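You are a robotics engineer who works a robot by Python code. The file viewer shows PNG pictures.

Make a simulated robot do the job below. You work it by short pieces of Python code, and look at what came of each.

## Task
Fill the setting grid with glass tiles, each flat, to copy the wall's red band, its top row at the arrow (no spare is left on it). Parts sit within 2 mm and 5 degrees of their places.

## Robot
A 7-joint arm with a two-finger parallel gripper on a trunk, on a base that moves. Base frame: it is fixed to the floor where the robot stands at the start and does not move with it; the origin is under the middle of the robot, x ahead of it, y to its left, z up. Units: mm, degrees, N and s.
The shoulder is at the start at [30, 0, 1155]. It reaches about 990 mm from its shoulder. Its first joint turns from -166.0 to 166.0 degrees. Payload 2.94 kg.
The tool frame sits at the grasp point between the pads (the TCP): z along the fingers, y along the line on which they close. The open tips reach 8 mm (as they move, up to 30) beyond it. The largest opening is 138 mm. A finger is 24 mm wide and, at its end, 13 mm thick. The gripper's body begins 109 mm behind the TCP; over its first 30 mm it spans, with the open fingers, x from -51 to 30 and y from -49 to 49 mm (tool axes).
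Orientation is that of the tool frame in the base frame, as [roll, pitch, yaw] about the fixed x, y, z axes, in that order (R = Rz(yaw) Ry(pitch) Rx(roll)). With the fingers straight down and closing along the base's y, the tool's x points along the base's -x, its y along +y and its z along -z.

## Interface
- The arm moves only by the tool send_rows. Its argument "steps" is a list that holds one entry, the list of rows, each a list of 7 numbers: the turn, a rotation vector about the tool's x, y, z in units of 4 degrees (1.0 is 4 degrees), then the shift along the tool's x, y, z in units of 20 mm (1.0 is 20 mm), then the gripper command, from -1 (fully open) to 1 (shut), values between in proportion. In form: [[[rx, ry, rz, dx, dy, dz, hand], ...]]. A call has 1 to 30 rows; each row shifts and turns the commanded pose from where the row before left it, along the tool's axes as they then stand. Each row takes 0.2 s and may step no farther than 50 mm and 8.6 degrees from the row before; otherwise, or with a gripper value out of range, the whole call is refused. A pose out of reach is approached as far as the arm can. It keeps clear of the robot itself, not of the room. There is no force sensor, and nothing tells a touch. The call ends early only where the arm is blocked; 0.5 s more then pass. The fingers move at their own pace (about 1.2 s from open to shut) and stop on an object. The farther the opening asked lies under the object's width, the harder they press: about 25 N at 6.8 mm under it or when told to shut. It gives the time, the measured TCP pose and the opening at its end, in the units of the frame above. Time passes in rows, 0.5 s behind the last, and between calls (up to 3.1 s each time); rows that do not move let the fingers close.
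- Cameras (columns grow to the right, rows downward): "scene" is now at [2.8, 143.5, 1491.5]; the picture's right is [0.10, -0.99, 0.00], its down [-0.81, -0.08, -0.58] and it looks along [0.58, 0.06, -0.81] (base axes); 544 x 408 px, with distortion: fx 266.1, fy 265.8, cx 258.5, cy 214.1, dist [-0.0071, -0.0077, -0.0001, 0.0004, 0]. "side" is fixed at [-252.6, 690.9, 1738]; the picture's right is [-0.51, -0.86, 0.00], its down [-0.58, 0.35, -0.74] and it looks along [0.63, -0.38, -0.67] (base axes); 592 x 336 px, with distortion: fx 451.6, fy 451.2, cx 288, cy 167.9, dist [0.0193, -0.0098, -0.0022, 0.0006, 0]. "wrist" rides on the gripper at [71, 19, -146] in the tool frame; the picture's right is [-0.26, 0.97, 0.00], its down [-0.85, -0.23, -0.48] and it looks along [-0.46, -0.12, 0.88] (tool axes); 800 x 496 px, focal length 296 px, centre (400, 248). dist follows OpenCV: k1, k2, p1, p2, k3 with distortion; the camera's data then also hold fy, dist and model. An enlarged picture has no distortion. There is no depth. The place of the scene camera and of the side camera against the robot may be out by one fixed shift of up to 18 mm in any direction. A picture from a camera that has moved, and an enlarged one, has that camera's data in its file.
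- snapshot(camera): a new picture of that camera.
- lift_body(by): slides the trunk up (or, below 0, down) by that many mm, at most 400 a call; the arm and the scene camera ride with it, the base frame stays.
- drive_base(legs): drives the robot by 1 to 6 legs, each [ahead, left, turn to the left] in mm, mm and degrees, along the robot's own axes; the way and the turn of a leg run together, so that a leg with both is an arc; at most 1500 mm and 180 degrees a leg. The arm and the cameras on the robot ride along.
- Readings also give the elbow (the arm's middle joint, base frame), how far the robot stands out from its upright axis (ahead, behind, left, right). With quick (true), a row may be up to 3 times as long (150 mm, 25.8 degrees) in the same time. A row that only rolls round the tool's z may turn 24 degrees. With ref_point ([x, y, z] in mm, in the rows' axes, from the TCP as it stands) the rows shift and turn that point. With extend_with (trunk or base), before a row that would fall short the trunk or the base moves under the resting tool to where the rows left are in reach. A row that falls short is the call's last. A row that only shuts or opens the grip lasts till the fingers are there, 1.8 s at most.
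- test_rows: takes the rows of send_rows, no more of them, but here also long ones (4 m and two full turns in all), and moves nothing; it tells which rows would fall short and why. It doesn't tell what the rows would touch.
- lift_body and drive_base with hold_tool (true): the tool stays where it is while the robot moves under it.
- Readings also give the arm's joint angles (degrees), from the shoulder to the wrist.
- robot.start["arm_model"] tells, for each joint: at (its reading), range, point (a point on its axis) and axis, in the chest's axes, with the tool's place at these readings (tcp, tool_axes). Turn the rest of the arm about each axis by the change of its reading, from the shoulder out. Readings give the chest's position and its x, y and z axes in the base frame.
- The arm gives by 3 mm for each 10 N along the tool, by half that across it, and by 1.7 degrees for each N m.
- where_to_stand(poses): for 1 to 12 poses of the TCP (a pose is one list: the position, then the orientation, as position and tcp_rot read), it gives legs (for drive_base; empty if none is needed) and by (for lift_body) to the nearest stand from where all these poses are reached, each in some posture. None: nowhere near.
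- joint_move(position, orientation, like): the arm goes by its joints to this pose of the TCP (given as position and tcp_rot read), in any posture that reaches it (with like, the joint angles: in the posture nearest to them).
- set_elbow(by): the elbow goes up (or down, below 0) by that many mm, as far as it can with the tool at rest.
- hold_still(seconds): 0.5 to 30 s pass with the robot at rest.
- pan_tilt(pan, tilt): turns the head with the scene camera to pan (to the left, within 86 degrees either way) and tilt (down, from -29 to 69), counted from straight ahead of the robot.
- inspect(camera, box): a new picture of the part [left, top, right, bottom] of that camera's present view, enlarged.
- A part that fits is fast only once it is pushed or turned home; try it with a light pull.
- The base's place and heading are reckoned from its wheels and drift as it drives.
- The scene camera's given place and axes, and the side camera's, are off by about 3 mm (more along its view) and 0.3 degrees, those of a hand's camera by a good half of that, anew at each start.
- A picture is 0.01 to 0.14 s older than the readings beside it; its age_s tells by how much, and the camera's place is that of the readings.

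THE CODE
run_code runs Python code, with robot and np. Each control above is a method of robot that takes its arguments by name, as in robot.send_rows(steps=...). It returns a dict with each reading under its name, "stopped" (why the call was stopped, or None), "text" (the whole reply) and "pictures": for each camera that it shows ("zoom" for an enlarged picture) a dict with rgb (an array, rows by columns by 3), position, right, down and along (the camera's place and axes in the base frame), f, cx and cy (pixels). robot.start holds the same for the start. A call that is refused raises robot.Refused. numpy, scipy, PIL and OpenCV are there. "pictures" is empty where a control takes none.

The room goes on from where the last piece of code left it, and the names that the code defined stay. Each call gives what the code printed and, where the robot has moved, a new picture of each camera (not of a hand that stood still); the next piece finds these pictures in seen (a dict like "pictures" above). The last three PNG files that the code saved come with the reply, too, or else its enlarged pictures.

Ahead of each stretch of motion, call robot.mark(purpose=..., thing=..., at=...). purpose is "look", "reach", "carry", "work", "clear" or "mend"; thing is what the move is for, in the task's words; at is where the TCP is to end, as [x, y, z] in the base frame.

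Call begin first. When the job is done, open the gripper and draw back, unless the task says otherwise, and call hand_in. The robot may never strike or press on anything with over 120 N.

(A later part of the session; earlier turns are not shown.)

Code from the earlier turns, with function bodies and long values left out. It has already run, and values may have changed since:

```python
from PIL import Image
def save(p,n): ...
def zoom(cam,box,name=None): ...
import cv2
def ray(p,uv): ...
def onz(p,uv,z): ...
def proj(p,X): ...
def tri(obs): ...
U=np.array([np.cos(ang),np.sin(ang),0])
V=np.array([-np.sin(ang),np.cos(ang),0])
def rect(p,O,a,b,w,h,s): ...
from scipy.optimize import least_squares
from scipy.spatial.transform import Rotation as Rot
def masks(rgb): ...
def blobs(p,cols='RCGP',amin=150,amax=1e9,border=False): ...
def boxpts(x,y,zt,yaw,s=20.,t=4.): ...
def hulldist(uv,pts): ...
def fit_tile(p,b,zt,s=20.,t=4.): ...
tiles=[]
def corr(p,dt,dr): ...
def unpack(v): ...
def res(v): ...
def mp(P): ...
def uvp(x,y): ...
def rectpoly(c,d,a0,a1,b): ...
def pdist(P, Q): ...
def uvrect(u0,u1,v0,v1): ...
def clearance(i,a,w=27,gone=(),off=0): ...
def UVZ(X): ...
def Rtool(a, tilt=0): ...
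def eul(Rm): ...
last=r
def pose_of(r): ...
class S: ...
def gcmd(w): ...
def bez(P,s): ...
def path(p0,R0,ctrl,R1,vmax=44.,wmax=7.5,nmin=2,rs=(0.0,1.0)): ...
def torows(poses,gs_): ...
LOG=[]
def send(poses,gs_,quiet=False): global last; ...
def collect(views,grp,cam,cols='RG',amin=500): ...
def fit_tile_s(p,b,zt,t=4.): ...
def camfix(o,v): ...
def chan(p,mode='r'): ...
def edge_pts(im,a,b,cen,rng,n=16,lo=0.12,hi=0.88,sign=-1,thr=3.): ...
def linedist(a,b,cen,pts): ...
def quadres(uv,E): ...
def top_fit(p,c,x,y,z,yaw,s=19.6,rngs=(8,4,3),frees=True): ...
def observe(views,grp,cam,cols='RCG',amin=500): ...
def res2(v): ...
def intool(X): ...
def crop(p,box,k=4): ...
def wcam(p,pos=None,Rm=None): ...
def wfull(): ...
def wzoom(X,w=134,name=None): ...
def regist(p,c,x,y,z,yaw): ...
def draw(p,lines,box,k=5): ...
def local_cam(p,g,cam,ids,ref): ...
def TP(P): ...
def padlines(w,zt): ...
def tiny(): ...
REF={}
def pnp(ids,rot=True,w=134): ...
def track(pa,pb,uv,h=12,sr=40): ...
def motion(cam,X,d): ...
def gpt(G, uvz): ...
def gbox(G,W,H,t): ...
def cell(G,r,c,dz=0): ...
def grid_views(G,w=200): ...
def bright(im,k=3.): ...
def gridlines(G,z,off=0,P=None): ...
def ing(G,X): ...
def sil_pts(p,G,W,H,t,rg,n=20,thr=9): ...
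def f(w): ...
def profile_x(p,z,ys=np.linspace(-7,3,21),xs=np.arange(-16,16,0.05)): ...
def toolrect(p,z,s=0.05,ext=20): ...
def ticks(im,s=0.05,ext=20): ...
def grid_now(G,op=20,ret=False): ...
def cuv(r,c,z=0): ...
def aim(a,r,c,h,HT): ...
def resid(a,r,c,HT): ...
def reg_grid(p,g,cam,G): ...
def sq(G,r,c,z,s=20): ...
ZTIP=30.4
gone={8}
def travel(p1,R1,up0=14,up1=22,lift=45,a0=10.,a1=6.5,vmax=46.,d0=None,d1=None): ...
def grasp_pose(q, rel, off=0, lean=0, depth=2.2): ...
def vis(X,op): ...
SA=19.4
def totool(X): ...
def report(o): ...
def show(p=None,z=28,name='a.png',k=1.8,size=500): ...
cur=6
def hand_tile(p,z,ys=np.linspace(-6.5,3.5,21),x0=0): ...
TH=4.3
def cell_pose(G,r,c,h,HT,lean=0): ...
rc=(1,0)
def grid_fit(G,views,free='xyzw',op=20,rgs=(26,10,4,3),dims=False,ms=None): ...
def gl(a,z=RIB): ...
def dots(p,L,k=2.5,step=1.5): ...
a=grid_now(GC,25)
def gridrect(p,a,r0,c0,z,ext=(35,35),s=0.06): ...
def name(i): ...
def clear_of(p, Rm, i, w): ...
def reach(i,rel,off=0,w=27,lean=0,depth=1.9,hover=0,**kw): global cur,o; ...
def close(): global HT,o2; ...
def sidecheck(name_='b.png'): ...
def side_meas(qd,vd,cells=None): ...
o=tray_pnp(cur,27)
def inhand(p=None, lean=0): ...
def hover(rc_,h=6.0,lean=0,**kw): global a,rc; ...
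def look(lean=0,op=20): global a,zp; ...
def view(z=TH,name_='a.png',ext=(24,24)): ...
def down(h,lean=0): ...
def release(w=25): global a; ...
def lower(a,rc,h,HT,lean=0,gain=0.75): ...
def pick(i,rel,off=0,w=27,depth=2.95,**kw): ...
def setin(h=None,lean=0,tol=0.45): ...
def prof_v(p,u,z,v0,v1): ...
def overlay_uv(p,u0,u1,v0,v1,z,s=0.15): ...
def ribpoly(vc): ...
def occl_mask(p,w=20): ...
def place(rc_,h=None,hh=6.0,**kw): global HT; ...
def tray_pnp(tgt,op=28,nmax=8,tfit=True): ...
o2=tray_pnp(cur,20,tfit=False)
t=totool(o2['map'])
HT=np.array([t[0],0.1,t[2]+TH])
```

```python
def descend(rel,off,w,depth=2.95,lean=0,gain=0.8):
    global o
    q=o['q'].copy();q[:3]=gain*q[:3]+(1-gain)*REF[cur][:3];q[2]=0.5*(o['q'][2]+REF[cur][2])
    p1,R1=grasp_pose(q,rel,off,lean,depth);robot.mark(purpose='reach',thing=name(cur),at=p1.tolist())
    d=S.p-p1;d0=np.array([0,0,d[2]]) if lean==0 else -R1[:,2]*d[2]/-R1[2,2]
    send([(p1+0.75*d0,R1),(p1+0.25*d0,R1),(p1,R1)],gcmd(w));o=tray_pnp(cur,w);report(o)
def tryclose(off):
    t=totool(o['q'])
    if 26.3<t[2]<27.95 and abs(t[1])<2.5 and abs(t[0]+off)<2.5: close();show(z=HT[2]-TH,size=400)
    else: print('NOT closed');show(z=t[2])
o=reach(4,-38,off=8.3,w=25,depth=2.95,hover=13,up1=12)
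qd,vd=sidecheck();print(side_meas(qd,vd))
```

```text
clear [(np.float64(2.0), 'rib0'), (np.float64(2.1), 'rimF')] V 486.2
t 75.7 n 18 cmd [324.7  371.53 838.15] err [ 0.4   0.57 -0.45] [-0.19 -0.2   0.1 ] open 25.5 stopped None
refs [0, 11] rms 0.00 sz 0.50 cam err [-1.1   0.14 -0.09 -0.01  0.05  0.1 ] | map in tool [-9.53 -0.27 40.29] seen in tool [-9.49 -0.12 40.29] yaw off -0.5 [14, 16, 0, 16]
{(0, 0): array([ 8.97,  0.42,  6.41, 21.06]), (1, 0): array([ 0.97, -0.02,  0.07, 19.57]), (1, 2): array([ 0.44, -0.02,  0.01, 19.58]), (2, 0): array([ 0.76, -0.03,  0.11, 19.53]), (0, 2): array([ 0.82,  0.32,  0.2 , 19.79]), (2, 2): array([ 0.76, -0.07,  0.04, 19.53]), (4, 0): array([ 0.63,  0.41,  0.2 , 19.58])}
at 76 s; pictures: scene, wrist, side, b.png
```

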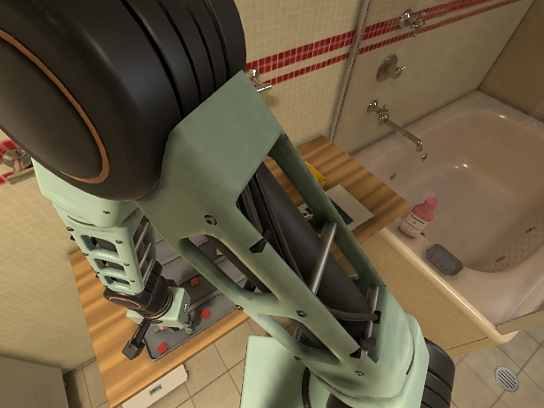

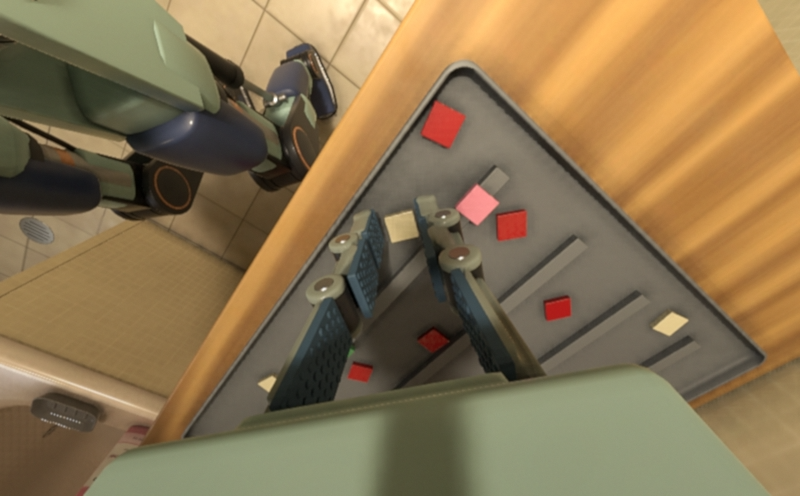

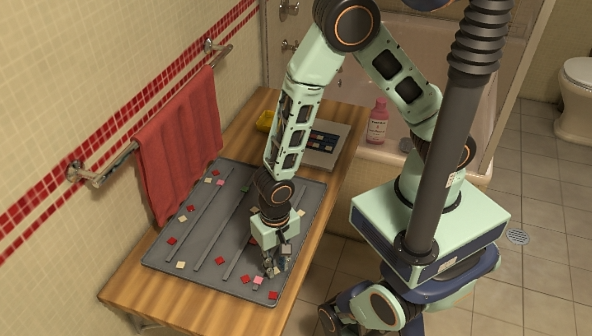

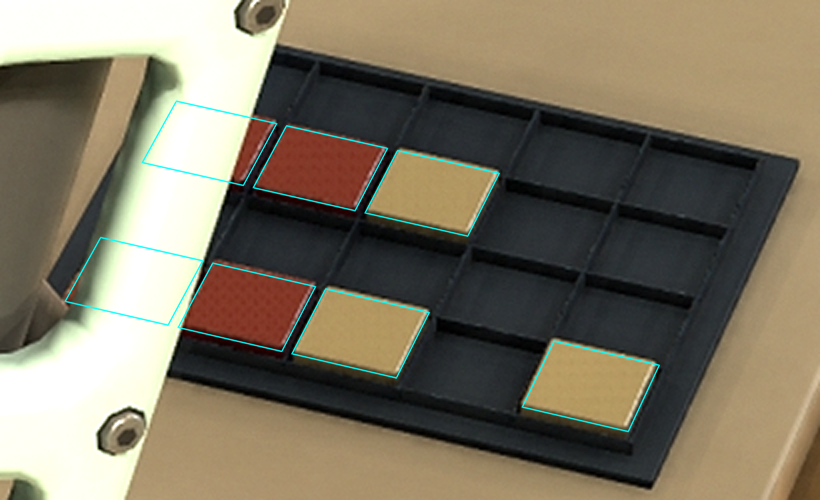

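```python
def vis(X,op):
    f=dict(wfull(),rgb=np.zeros((496,800,3),np.uint8));m=np.zeros((496,800),np.uint8);w=op
    for s in(1,-1):
        for B in ([[a_*12,s*b_,c_] for a_ in(1,-1) for b_ in(w/2,w/2+12) for c_ in(0,30)],[[a_*15,s*b_,c_] for a_ in(1,-1) for b_ in(w/2,w/2+18) for c_ in(-40,8)],[[a_*12,s*(b_+d_),c_] for a_ in(1,-1) for b_ in(w/2,w/2+16) for c_,d_ in((-35,0),(-109,8))]):
            cv2.fillConvexPoly(m,cv2.convexHull(proj(f,TP(B)).astype(np.int32)),1)
    cv2.fillPoly(m,[np.array([[85,496],[115,445],[235,420],[500,365],[645,358],[780,496]])],1)
    uv=proj(f,X)
    if ((X-f['position'])@f['along']).min()<20 or uv.min()<3 or uv[:,0].max()>797 or uv[:,1].max()>493: return False
    mm=np.zeros_like(m);cv2.fillConvexPoly(mm,cv2.convexHull(uv.astype(np.int32)),1);return (mm&m).sum()<0.03*mm.sum()
o=tray_pnp(cur,25);report(o)
descend(-38,8.3,25);tryclose(8.3)
```

```text
refs [5, 0, 1, 2, 11] rms 0.05 sz 0.43 cam err [-1.04 -0.16 -0.24  0.05  0.06  0.12] | map in tool [-9.5 -0.2 40.1] seen in tool [-9.41 -0.11 40.1 ] yaw off -0.6 [14, 16, 1, 16]
t 76.6 n 3 cmd [325.58 371.55 825.32] err [ 0.52  0.25 -1.32] [-0.1  -0.2   0.26] open 25.5 stopped None
refs [5, 0, 1, 2, 11] rms 0.04 sz 0.41 cam err [-0.55 -0.36 -0.24 -0.06  0.03  0.13] | map in tool [-8.    0.42 27.37] seen in tool [-7.89  0.62 27.37] yaw off 0.0 [16, 16, 0, 16]
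t 77.4 n 1 cmd [325.58 371.55 825.32] err [ 0.42  0.25 -1.22] [-0.1  -0.2  -0.44] open 19.6 stopped None
HT [-7.76  0.1  31.57] top z before/after 27.37 27.17
at 77 s; pictures: scene, wrist, side, a.png
```

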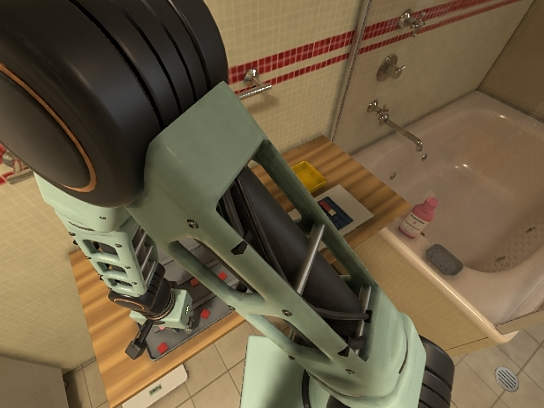

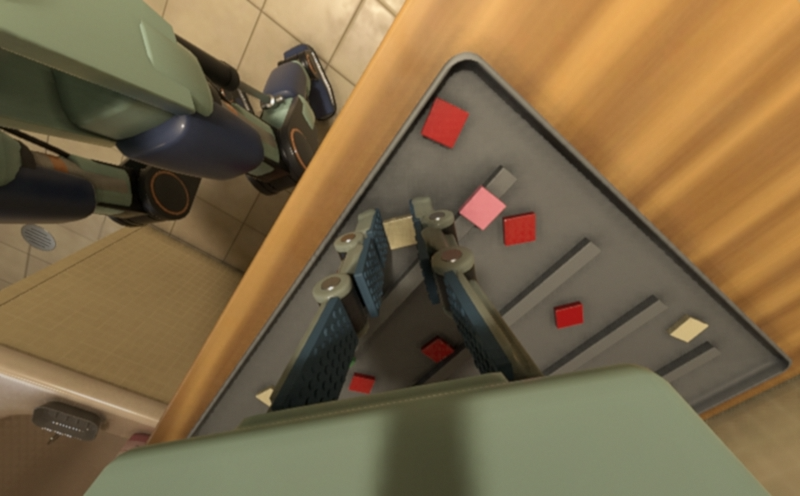

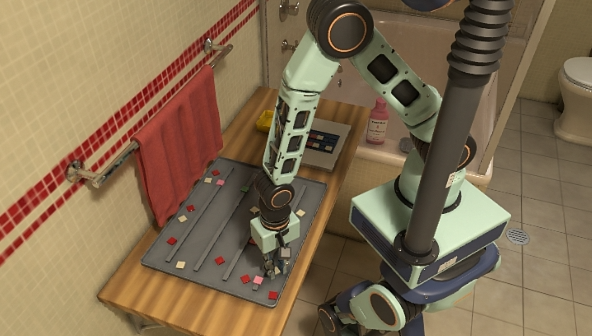

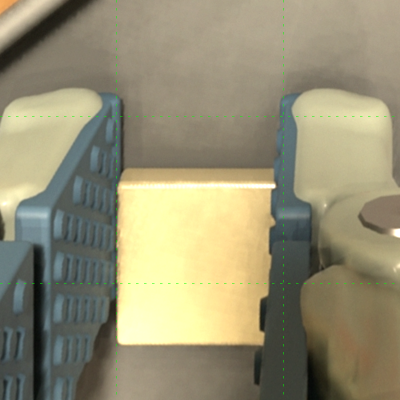

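```python
place((4,2),up0=20)
```

```text
t 81.7 n 19 cmd [666.88 -42.29 844.82] err [ 0.12 -0.91 -0.72] [-0.14  0.02  0.1 ] open 19.6 stopped None
grid [-51.35  -0.    -0.01] [0.04 0.11] off [1.02 1.05 0.96] resid [ 0.17 -1.45  5.04] inhand [ -0.05 226.38   0.   291.63]
t 82.7 n 3 cmd [667.62 -41.51 841.32] err [ 0.68  0.21 -0.52] [-0.08 -0.06  0.11] open 19.6 stopped None
grid [-51.29  -0.02  -0.01] [0.03 0.1 ] off [0.92 0.33 0.48] resid [-0.45  0.16  2.02] inhand [ -0.1  127.19   0.05 309.07]
t 83.3 n 1 cmd [667.62 -41.51 841.32] err [ 0.68  0.31 -0.22] [-0.08 -0.06  0.11] open 25.4 stopped None
after release resid [-0.5   0.26  2.28]
at 83 s; pictures: scene, wrist, side, a.png
```

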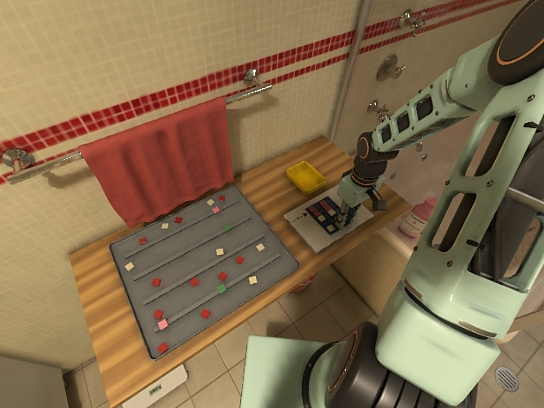

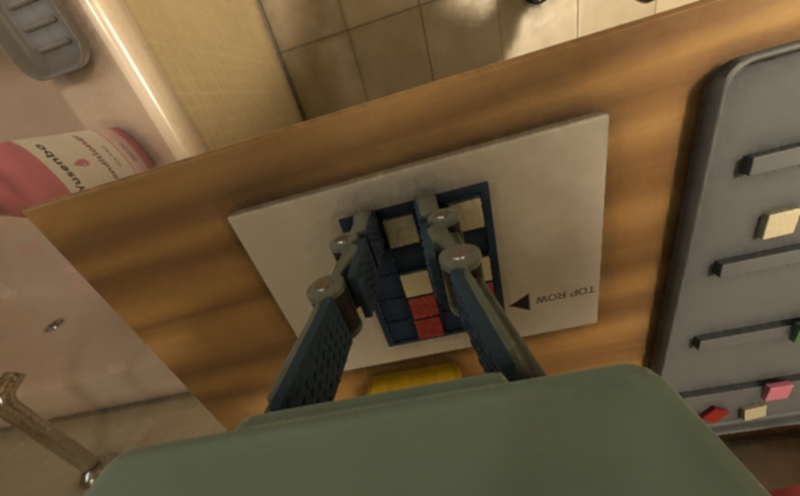

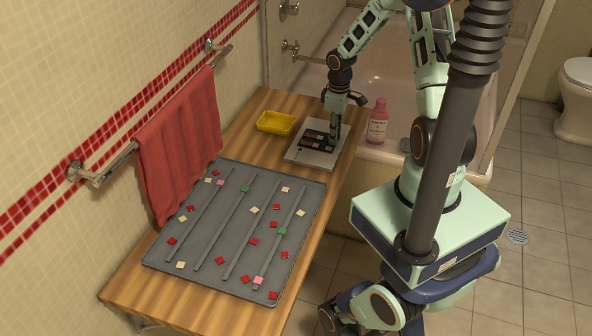

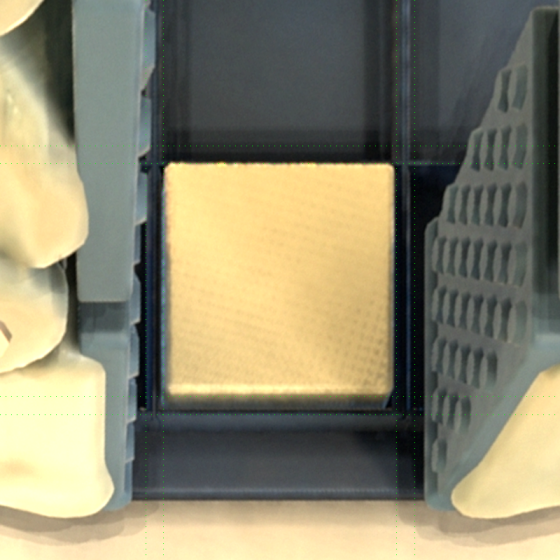

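```python
LEAN=23
p1,R1=grasp_pose(REF[9],-14,-6.5,LEAN,4.0)
pts=np.array([[-51,15,-125],[-51,-15,-125],[-30,49,-109],[-30,-49,-109],[-15,32,0],[-15,-32,0],[-15,32,-40],[-15,-32,-40],[-12,27,30],[-12,-27,30],[12,27,30],[12,-27,30]])
P=travel(p1,R1,up1=60,lift=25,d1=-R1[:,2])
X=p1+pts@R1.T;print(np.c_[X@U,X@V,X[:,2]].round(0))
allX=np.concatenate([q+pts@Q.T for q,Q in P]);m=(allX[:,2]>850)&(allX@U<260);print('max V above hem',(allX[m]@V).max().round(1),len(P))
print(robot.test_rows(steps=[torows(P,S.g)])['text'])
o=reach(9,-14,off=-6.5,w=27,lean=LEAN,depth=4.0,up1=60,lift=25,d1=-R1[:,2])
def apex(o): 
    A_=TP([12,0,ZTIP]);xh=np.r_[S.R[:2,0],0];xh/=np.linalg.norm(xh);return 'apex depth %.2f ahead %.2f'%(o['q'][2]-A_[2],(A_-o['q'][:3])@xh)
print(apex(o));save(o['p'],'a.png');zoom('side',[130,200,229,256],'b.png');
```

```text
[[-101.  781.  961.]
 [ -72.  773.  961.]
 [-137.  776.  938.]
 [ -42.  752.  938.]
 [-113.  800.  832.]
 [ -51.  784.  832.]
 [-117.  785.  869.]
 [ -55.  769.  869.]
 [-106.  807.  803.]
 [ -54.  794.  803.]
 [-112.  786.  794.]
 [ -59.  773.  794.]]
max V above hem 788.6 21
every row is in reach
clear [(np.float64(7.6), 'rib3'), (np.float64(9.7), 'rimB')] V 778.7
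t 87.9 n 21 cmd [551.2  556.71 826.37] err [ 1.2  -0.11 -0.67] [ 0.08  0.04 -0.15] open 27.3 stopped None
refs [10, 22, 20, 15] rms 0.06 sz 0.44 cam err [ 0.5  -0.96 -0.04  0.13  0.03 -0.13] | map in tool [ 6.31  1.05 28.44] seen in tool [ 5.5   1.1  28.79] yaw off 0.1 [16, 13, 0, 16]
apex depth 4.03 ahead 5.35
at 88 s; pictures: scene, wrist, side, a.png, b.png
```

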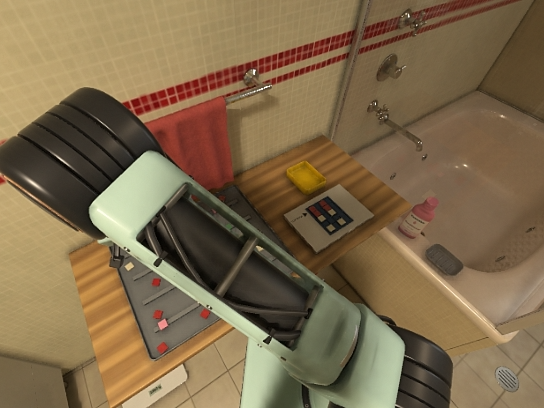

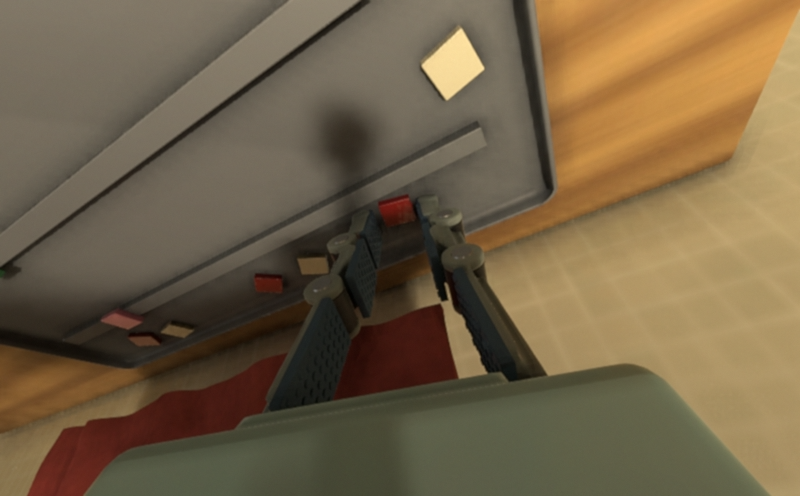

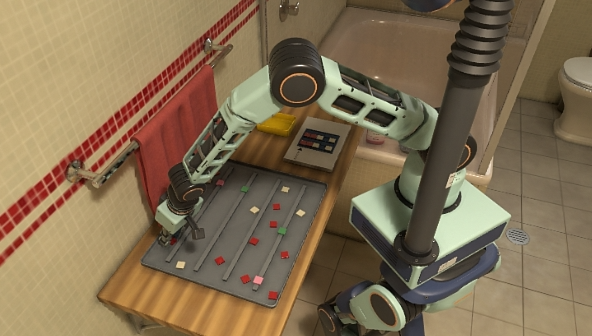

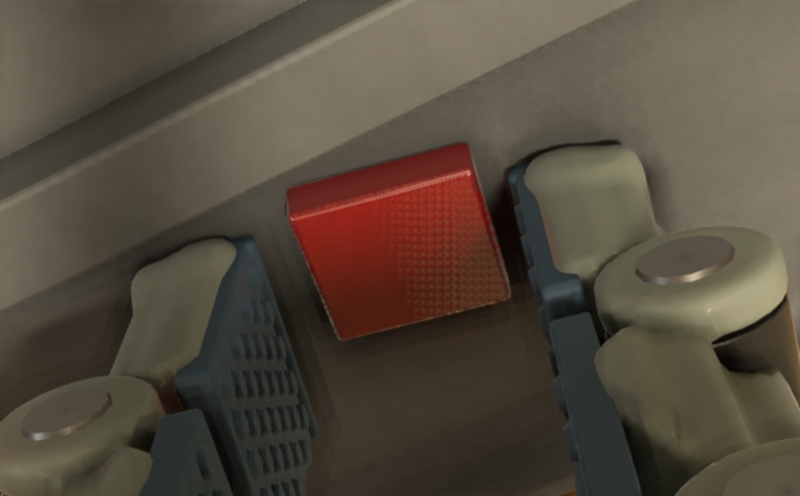

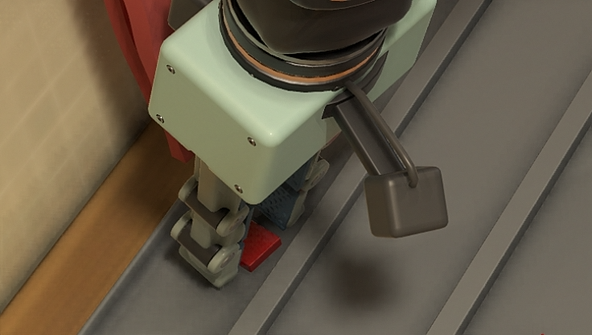

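```python
def pnp_manual(ids,w=180,v0=None):
    c=wfull()['position'];v=np.zeros(6) if v0 is None else v0.copy();Z={i:wzoom(REF[i][:3],w) for i in ids}
    for it in range(3):
        ob=[];Rm=Rot.from_rotvec(np.radians(v[3:6])).inv();F=lambda X:c+Rm.apply(np.array(X)-c-v[:3])
        for i in ids:
            q=REF[i];p=Z[i];X=F(q[:3]);t=top_fit(p,tiles[i]['c'],X[0],X[1],X[2],q[3]-v[5],SA-0.1,rngs=(9,5,4) if it==0 else (5,4),frees=False)
            if t: ob.append((i,p,q,np.r_[t['v'][:2],X[2]],t))
        def f(v):
            r=[(onz(corr(p,v[:3],v[3:6]),proj(p,w_),q[2])[0,:2]-q[:2])/0.15 for i,p,q,w_,t in ob]
            return np.concatenate(r+[v[3:5]/0.15,v[5:6]/0.25,v[:2]/1.5,v[2:3]/0.6])
        r=least_squares(f,v,loss='soft_l1');v=r.x
    for k,(i,p,q,w_,t) in enumerate(ob): print(i,t['n'],t['rms'].round(2),(r.fun[2*k:2*k+2]*0.15).round(2))
    Rm=Rot.from_rotvec(np.radians(v[3:6])).inv();print(v.round(2),np.sqrt(np.diag(np.linalg.inv(r.jac.T@r.jac)))[:3].round(2))
    return v,(lambda X:c+Rm.apply(np.array(X)-c-v[:3]))
v9,F9=pnp_manual((11,9,10,13,22,20,15),v0=o['v'])
X=F9(REF[9][:3]);print(totool(X).round(2));o['q']=np.r_[X,REF[9][3]];o['map']=o['q'].copy();print(apex(o))
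p=o['p'];B=boxpts(*o['q'],20,TH);Image.fromarray(cv2.resize(dots(p,[(B[[0,1,2,3,0]],(0,255,255)),(B[[4,5,6,7,4]],(0,255,0))],1.6,0.7)[100:380,220:580],None,fx=2.5,fy=2.5,interpolation=cv2.INTER_NEAREST)).save('a.png')
```

```text
11 [16, 16, 16, 16] 0.75 [-0.02 -0.01]
9 [3, 16, 16, 16] 0.4 [ 0.1  -0.09]
10 [16, 16, 16, 16] 0.37 [0.09 0.11]
13 [16, 16, 16, 16] 0.56 [-0.09  0.07]
22 [14, 16, 16, 16] 0.59 [-0.11 -0.17]
20 [16, 16, 16, 16] 0.33 [-0.13  0.02]
15 [16, 16, 16, 16] 0.31 [0.19 0.03]
[-0.18 -1.03  0.03  0.03  0.06 -0.01] [0.22 0.24 0.31]
[ 5.58  0.76 28.69]
apex depth 4.08 ahead 5.24
at 88 s; pictures: a.png
```

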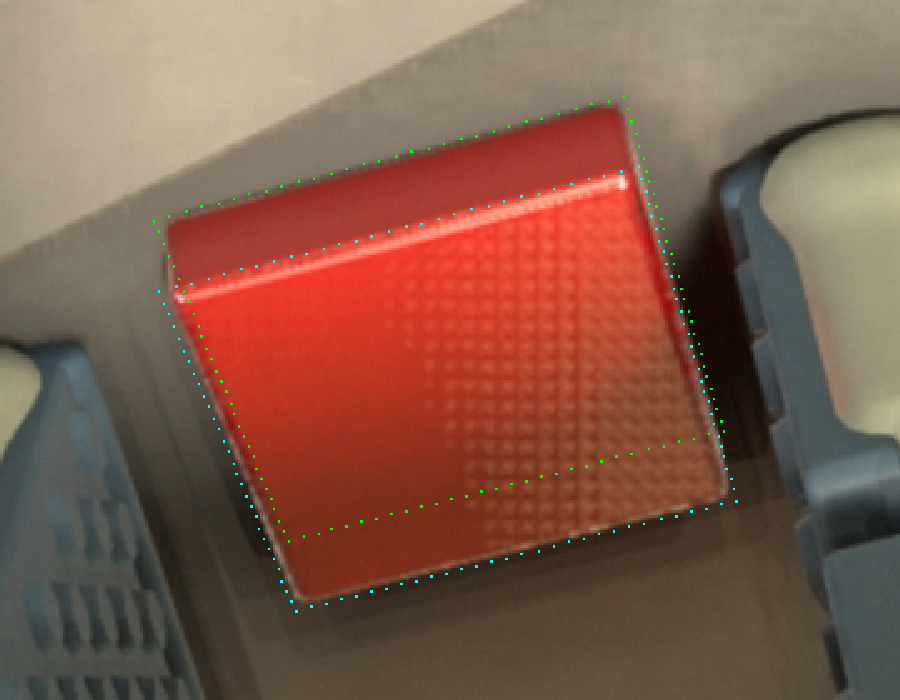

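```python
t0=totool(o['q'])
robot.mark(purpose='reach',thing=name(cur),at=S.p.tolist());r=send([(S.p,S.R)],gcmd(16.5))
v9b,F9b=pnp_manual((11,10,13,22,20,15),v0=v9);t1=totool(F9b(REF[9][:3]));print(t0,t1)
t=t0.copy();t[1]=0.1;HT=t+S.R.T@[0,0,-TH];ih,p=inhand(lean=LEAN);print(HT,ih)
def heldbox(lean):
    Rl=Rot.from_rotvec([0,np.radians(lean),0]).as_matrix();q=np.array([[10,10],[-10,10],[-10,-10],[10,-10],[10,10]])
    return [(TP(HT+np.c_[q,np.full(5,-TH)]@Rl.T),(0,255,255)),(TP(HT+np.c_[q,np.zeros(5)]@Rl.T),(0,255,0))]
Image.fromarray(cv2.resize(dots(p,heldbox(LEAN),1.6,0.7)[80:380,220:580],None,fx=2,fy=2,interpolation=cv2.INTER_NEAREST)).save('a.png')
```

```text
t 88.7 n 1 cmd [551.2  556.71 826.37] err [ 1.2  -0.41 -1.17] [ 0.04 -0.09  0.01] open 19.6 stopped None
11 [16, 13, 12, 16] 0.37 [0.03 0.08]
10 [16, 16, 16, 16] 0.41 [-0.1  -0.03]
13 [16, 16, 16, 16] 0.83 [ 0.03 -0.06]
22 [16, 16, 16, 16] 0.56 [-0.04 -0.12]
20 [16, 16, 16, 16] 0.34 [-0.03  0.02]
15 [16, 16, 16, 16] 0.33 [0.14 0.13]
[-0.14 -1.61 -0.2   0.07  0.03  0.01] [0.21 0.25 0.3 ]
[ 5.58059861  0.76154491 28.68869262] [ 5.43750009  1.2202574  28.61062247]
[ 7.26074247  0.1        32.64686349] [ -0.44  53.31  -0.6  123.87]
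at 89 s; pictures: scene, wrist, side, a.png
```

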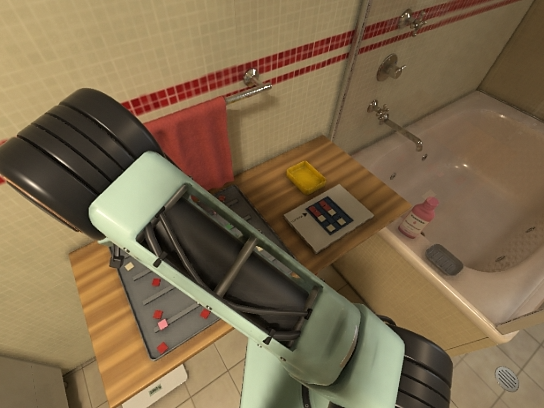

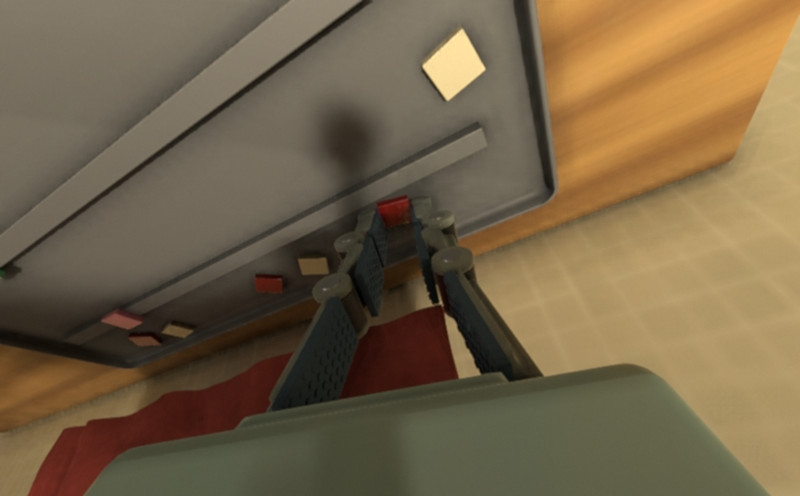

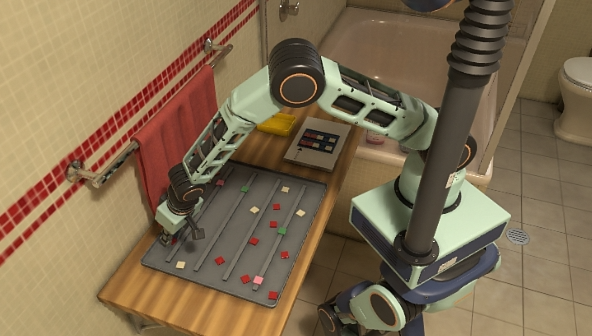

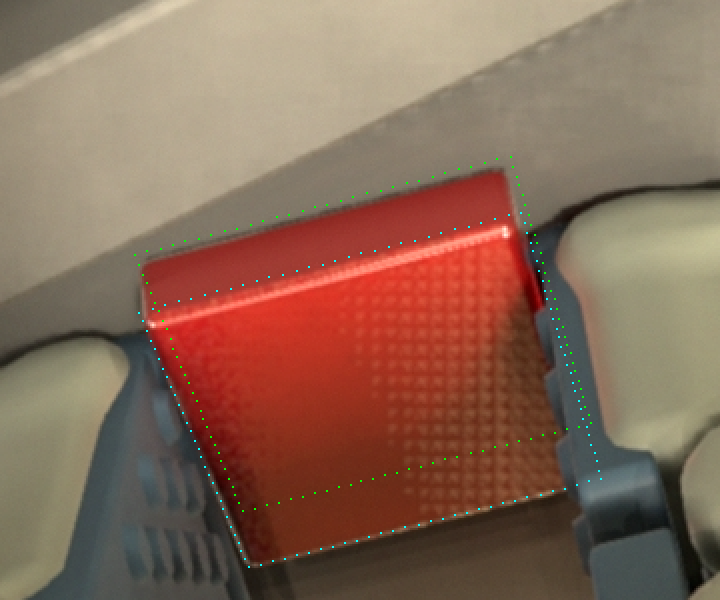

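```python
t=t1.copy();t[1]=0.03;HT=t+S.R.T@[0,0,-TH+0.17]-0.2*(S.R.T@(np.r_[S.R[:2,0],0]/np.linalg.norm(S.R[:2,0])));print(HT,inhand(lean=LEAN)[0])
hover((3,0),6.5,LEAN,up0=55,d0=-S.R[:,2],lift=30)
Image.fromarray(cv2.resize(dots(zp,heldbox(LEAN)+gl(a),2.2,0.7)[60:400,180:620],None,fx=2,fy=2,interpolation=cv2.INTER_NEAREST)).save('a.png')
```

```text
[ 6.86711868  0.03       32.49045374] [  0.09  50.56   0.05 116.92]
t 93.1 n 20 cmd [657.72   5.66 846.34] err [ 0.18 -0.06 -1.94] [ 0.08  0.19 -0.02] open 19.6 stopped None
grid [-51.01   0.01   0.05] [0.02 0.08] off [1.27 0.14 1.07] resid [-0.68 -1.07  5.43] inhand [  0.19 175.59   0.   108.66]
at 93 s; pictures: scene, wrist, side, a.png
```

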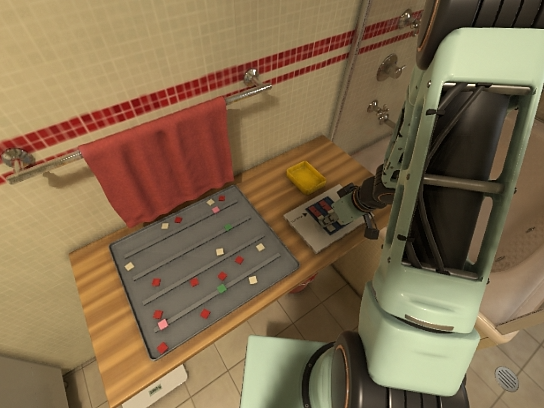

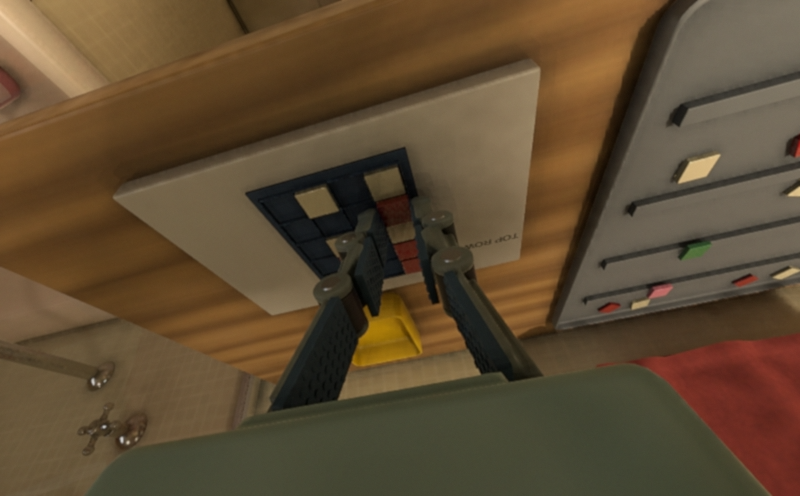

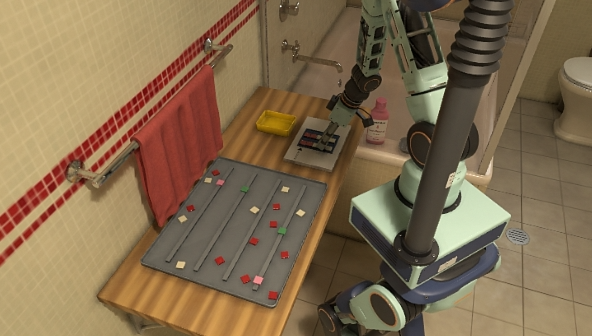

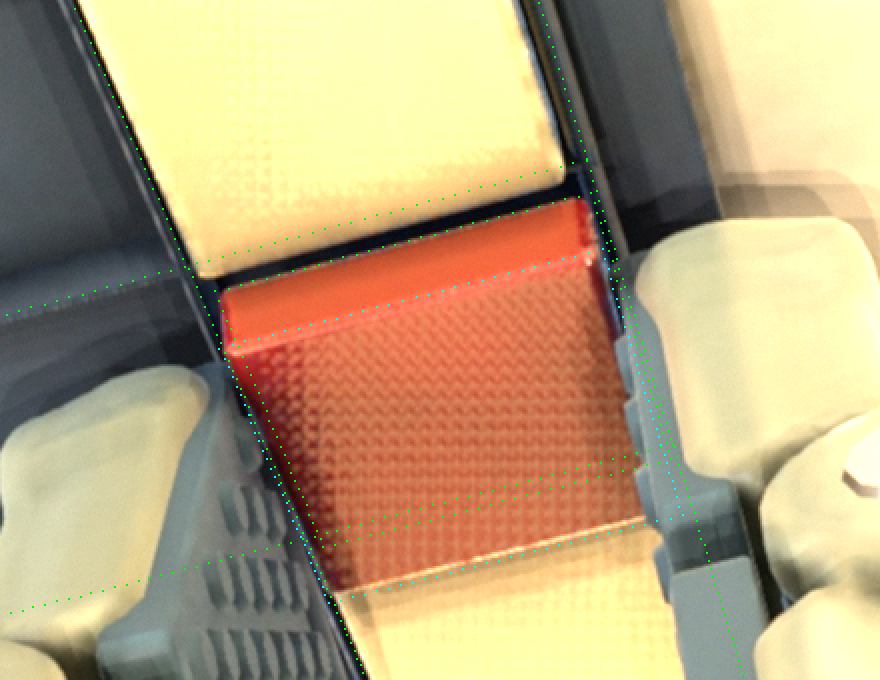

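```python
P=lower(a,rc,2.2,HT,LEAN,gain=0.9);P=[(np.r_[P[0][0][:2],S.p[2]-0.3],P[0][1])]+P[1:]
robot.mark(purpose='carry',thing=name(cur),at=P[-1][0].tolist());send(P,S.g);look(LEAN)
Image.fromarray(cv2.resize(dots(zp,heldbox(LEAN)+gl(a),2.2,0.7)[60:400,180:620],None,fx=2,fy=2,interpolation=cv2.INTER_NEAREST)).save('a.png')
zoom('scene',[280,185,370,253],'b.png');
```

```text
t 93.9 n 3 cmd [658.87   5.77 843.  ] err [ 0.33  1.03 -0.9 ] [ 0.    0.   -0.07] open 19.6 stopped None
grid [-51.11   0.04  -0.03] [0.02 0.08] off [1.34 0.32 0.27] resid [ 0.02 -0.28  2.89] inhand [ -0.86  17.1    0.   235.56]
at 94 s; pictures: scene, wrist, side, a.png, b.png
```

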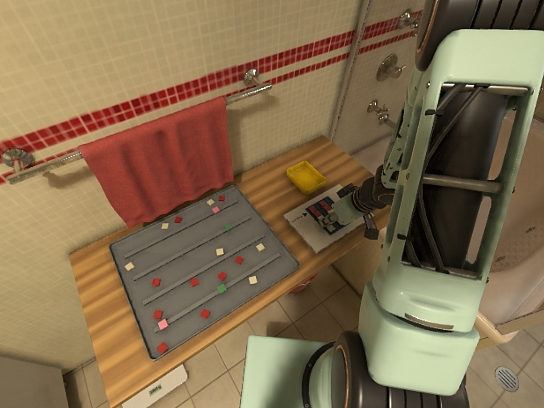

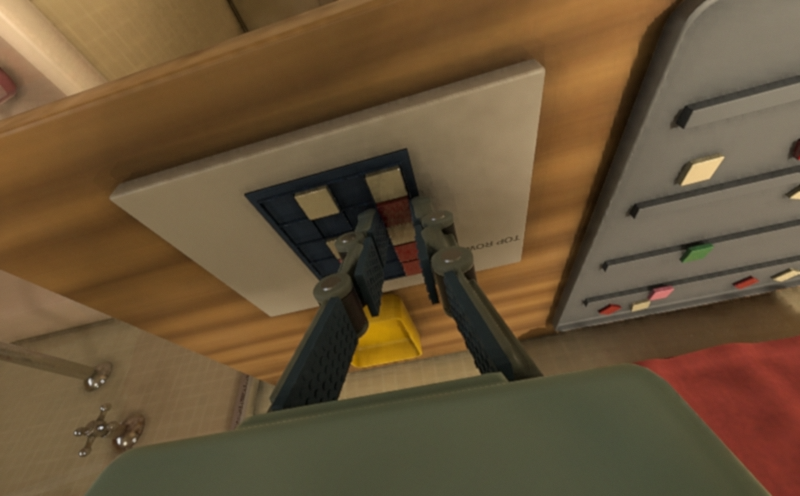

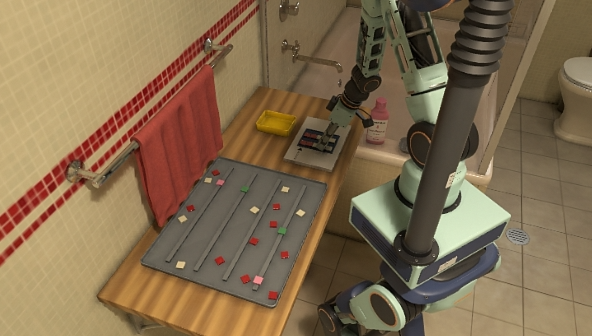

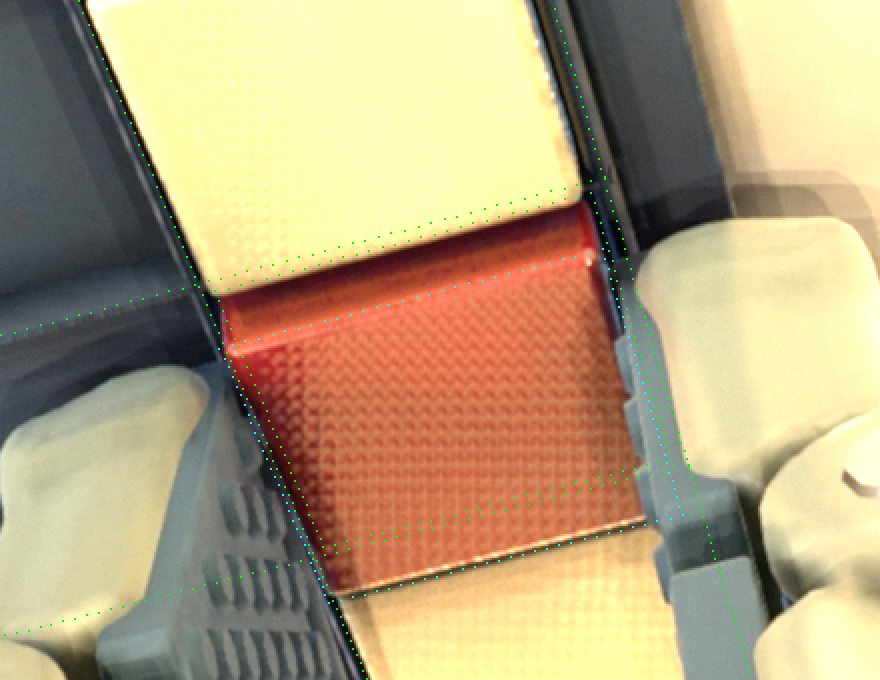

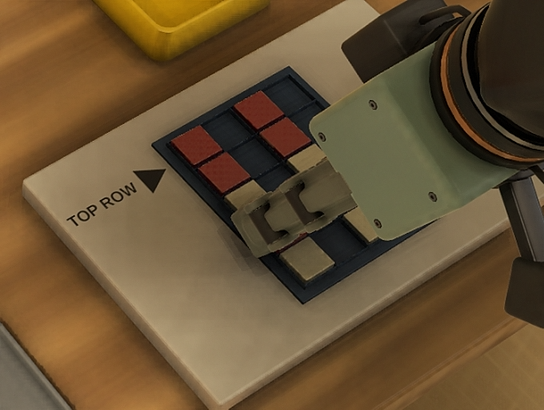

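```python
release()
```

```text
t 94.5 n 1 cmd [658.87   5.77 843.  ] err [ 0.53 -0.47 -1.1 ] [-0.13  0.02 -0.21] open 25.4 stopped None
after release resid [ 0.82 -0.94  1.76]
at 95 s; pictures: scene, wrist, side, a.png
```

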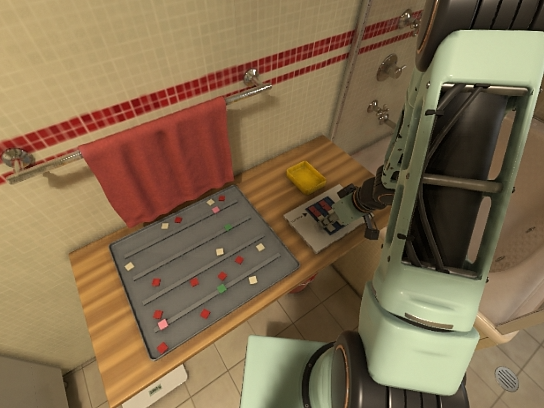

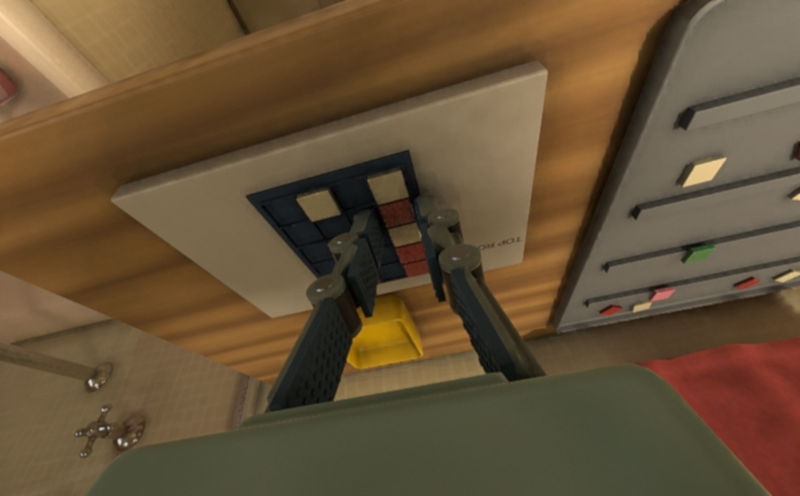

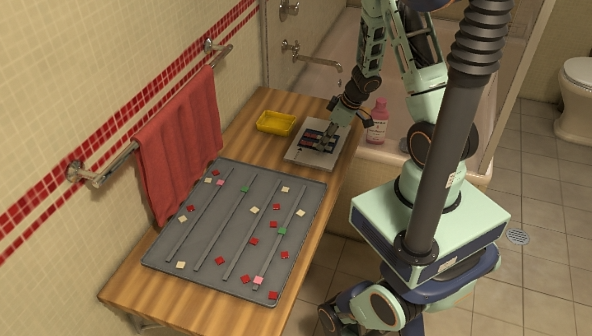

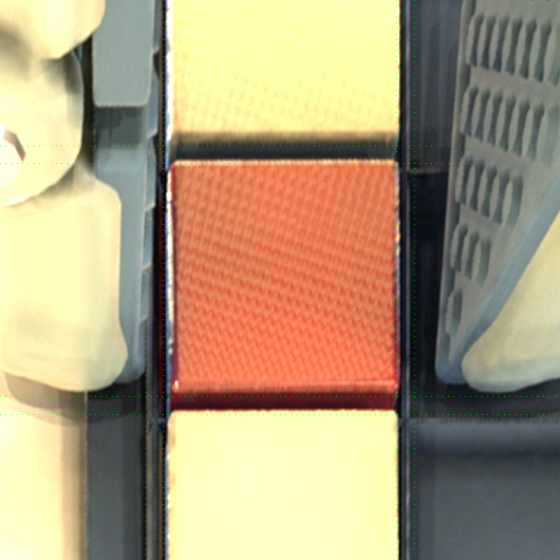

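```python
pick(2,-35,off=0,w=27,up0=18);qd,vd=sidecheck();print(side_meas(qd,vd))
```

```text
clear [(np.float64(6.8), 'rib1'), (np.float64(11.1), 'rib2')] V 636.8
t 97.7 n 19 cmd [433.42 476.62 825.15] err [ 38.18 -78.12  47.95] [ 1.12 -2.9   4.16] open 27.0 stopped None
refs [] rms 0.00 sz 0.60 cam err [0. 0. 0. 0. 0. 0.] | map in tool [ 0.    0.   27.45] seen in tool [ 0.    0.   27.45] yaw off 0.0 None
t 98.3 n 1 cmd [433.42 476.62 825.15] err [ 38.08 -77.92  47.95] [ 1.22 -2.88  4.27] open 16.0 stopped None
HT [ 0.    0.1  31.75] top z before/after 27.45 27.45
{(4, 0): array([ 0.18,  5.25, 15.59, 19.4 ])}
at 98 s; pictures: scene, wrist, side, a.png, b.png
```

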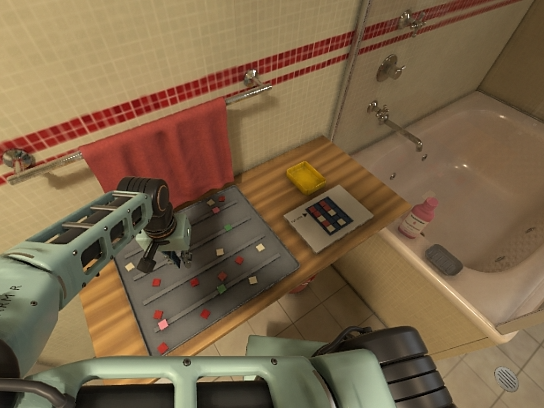

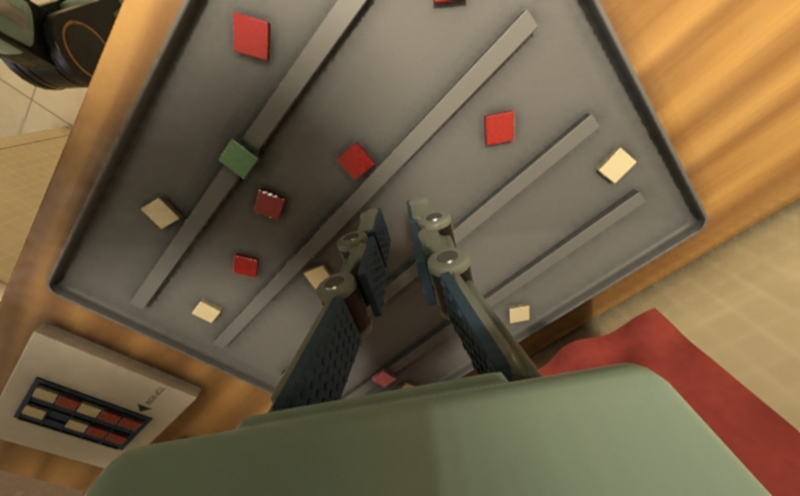

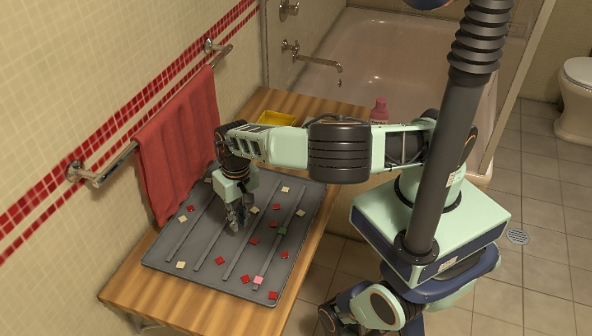

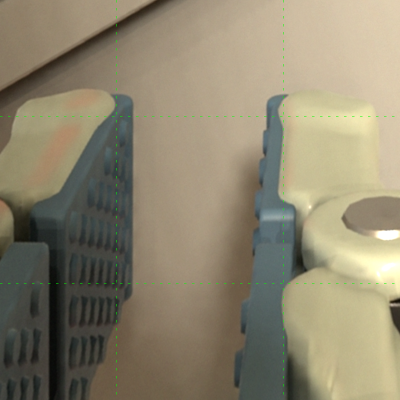

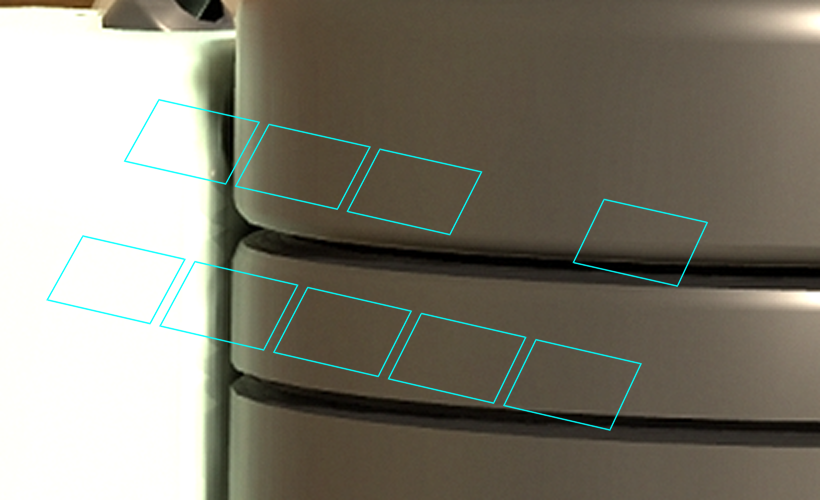

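```python
print(last['text'])
for L in LOG[-14:]: print(L['j'],L['cp'].round(0))
print([ (i,L['j']) for i,L in enumerate(LOG)][::6])
```

```text
time: 98.3
position: [471.5, 398.7, 873.1]
tcp_rot: [179.1, 3.0, -171.6]
opening: 16.0
joint angles: [-107.2, 62.5, -68.1, 115.9, -106.7, -57.3, 172.2]
elbow: [148.8, 352.8, 1311.3]
joints allow a turn about the tool's z of: [0.0, -360.0]
trunk travel left (down, up): [-375.0, 79.0]
robot x, y, heading: [183.9, 35.3, -0.3]
stands out: [332.0, 283.0, 416.0, 283.0]
chest position: [185.6, 35.4, 1157.0]
chest axes: [[1.0, -0.0029, 0.0], [0.0029, 1.0, 0.0], [0.0, 0.0, 1.0]]
head pan, tilt: [5.8, 54.4]
[21.0, 41.5, 20.8, 114.3, -28.7, 29.3, -18.2] [655.   3. 841.]
[-65.8, 33.8, 7.5, 130.6, -15.7, 16.5, 85.4] [325. 372. 838.]
[-66.5, 35.9, 6.4, 130.2, -15.9, 14.6, 85.9] [326. 372. 825.]
[-66.7, 35.9, 6.2, 130.2, -15.7, 14.6, 86.2] [326. 372. 825.]
[27.3, 42.8, 22.1, 111.0, -29.2, 31.7, -24.3] [667. -42. 845.]
[26.8, 43.2, 21.7, 110.8, -29.3, 31.4, -23.9] [668. -42. 841.]
[26.8, 43.2, 21.7, 110.8, -29.3, 31.5, -23.9] [668. -42. 841.]
[-69.0, 53.2, -7.6, 92.4, -27.2, 18.8, 64.9] [551. 557. 826.]
[-69.1, 53.2, -7.7, 92.4, -27.2, 18.8, 65.0] [551. 557. 826.]
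[3.3, 37.4, -12.4, 127.4, -91.2, -25.2, 43.6] [658.   6. 846.]
[3.4, 37.9, -12.3, 127.2, -90.5, -25.2, 42.7] [659.   6. 843.]
[3.6, 38.1, -12.3, 127.1, -90.4, -25.3, 42.5] [659.   6. 843.]
[-107.3, 62.6, -68.2, 115.9, -106.7, -57.4, 172.2] [433. 477. 825.]
[-107.2, 62.5, -68.1, 115.9, -106.7, -57.3, 172.2] [433. 477. 825.]
[(0, [-31.3, 44.6, 23.4, 101.4, -26.0, 39.7, 29.9]), (6, [13.7, 47.1, 21.0, 101.8, -27.1, 36.2, -15.2]), (12, [-42.5, 53.8, 17.8, 88.6, -22.1, 41.1, 45.7]), (18, [20.7, 47.6, 22.2, 101.2, -27.9, 36.8, -21.3]), (24, [-18.9, 54.0, 30.2, 95.4, -38.3, 41.5, -10.7]), (30, [-18.9, 51.8, 14.0, 92.2, -17.7, 38.2, 39.4]), (36, [20.9, 41.1, 20.8, 114.5, -28.9, 29.5, -18.3]), (42, [27.3, 42.8, 22.1, 111.0, -29.2, 31.7, -24.3]), (48, [3.4, 37.9, -12.3, 127.2, -90.5, -25.2, 42.7])]
at 98 s; pictures: none, as the robot has not moved
```

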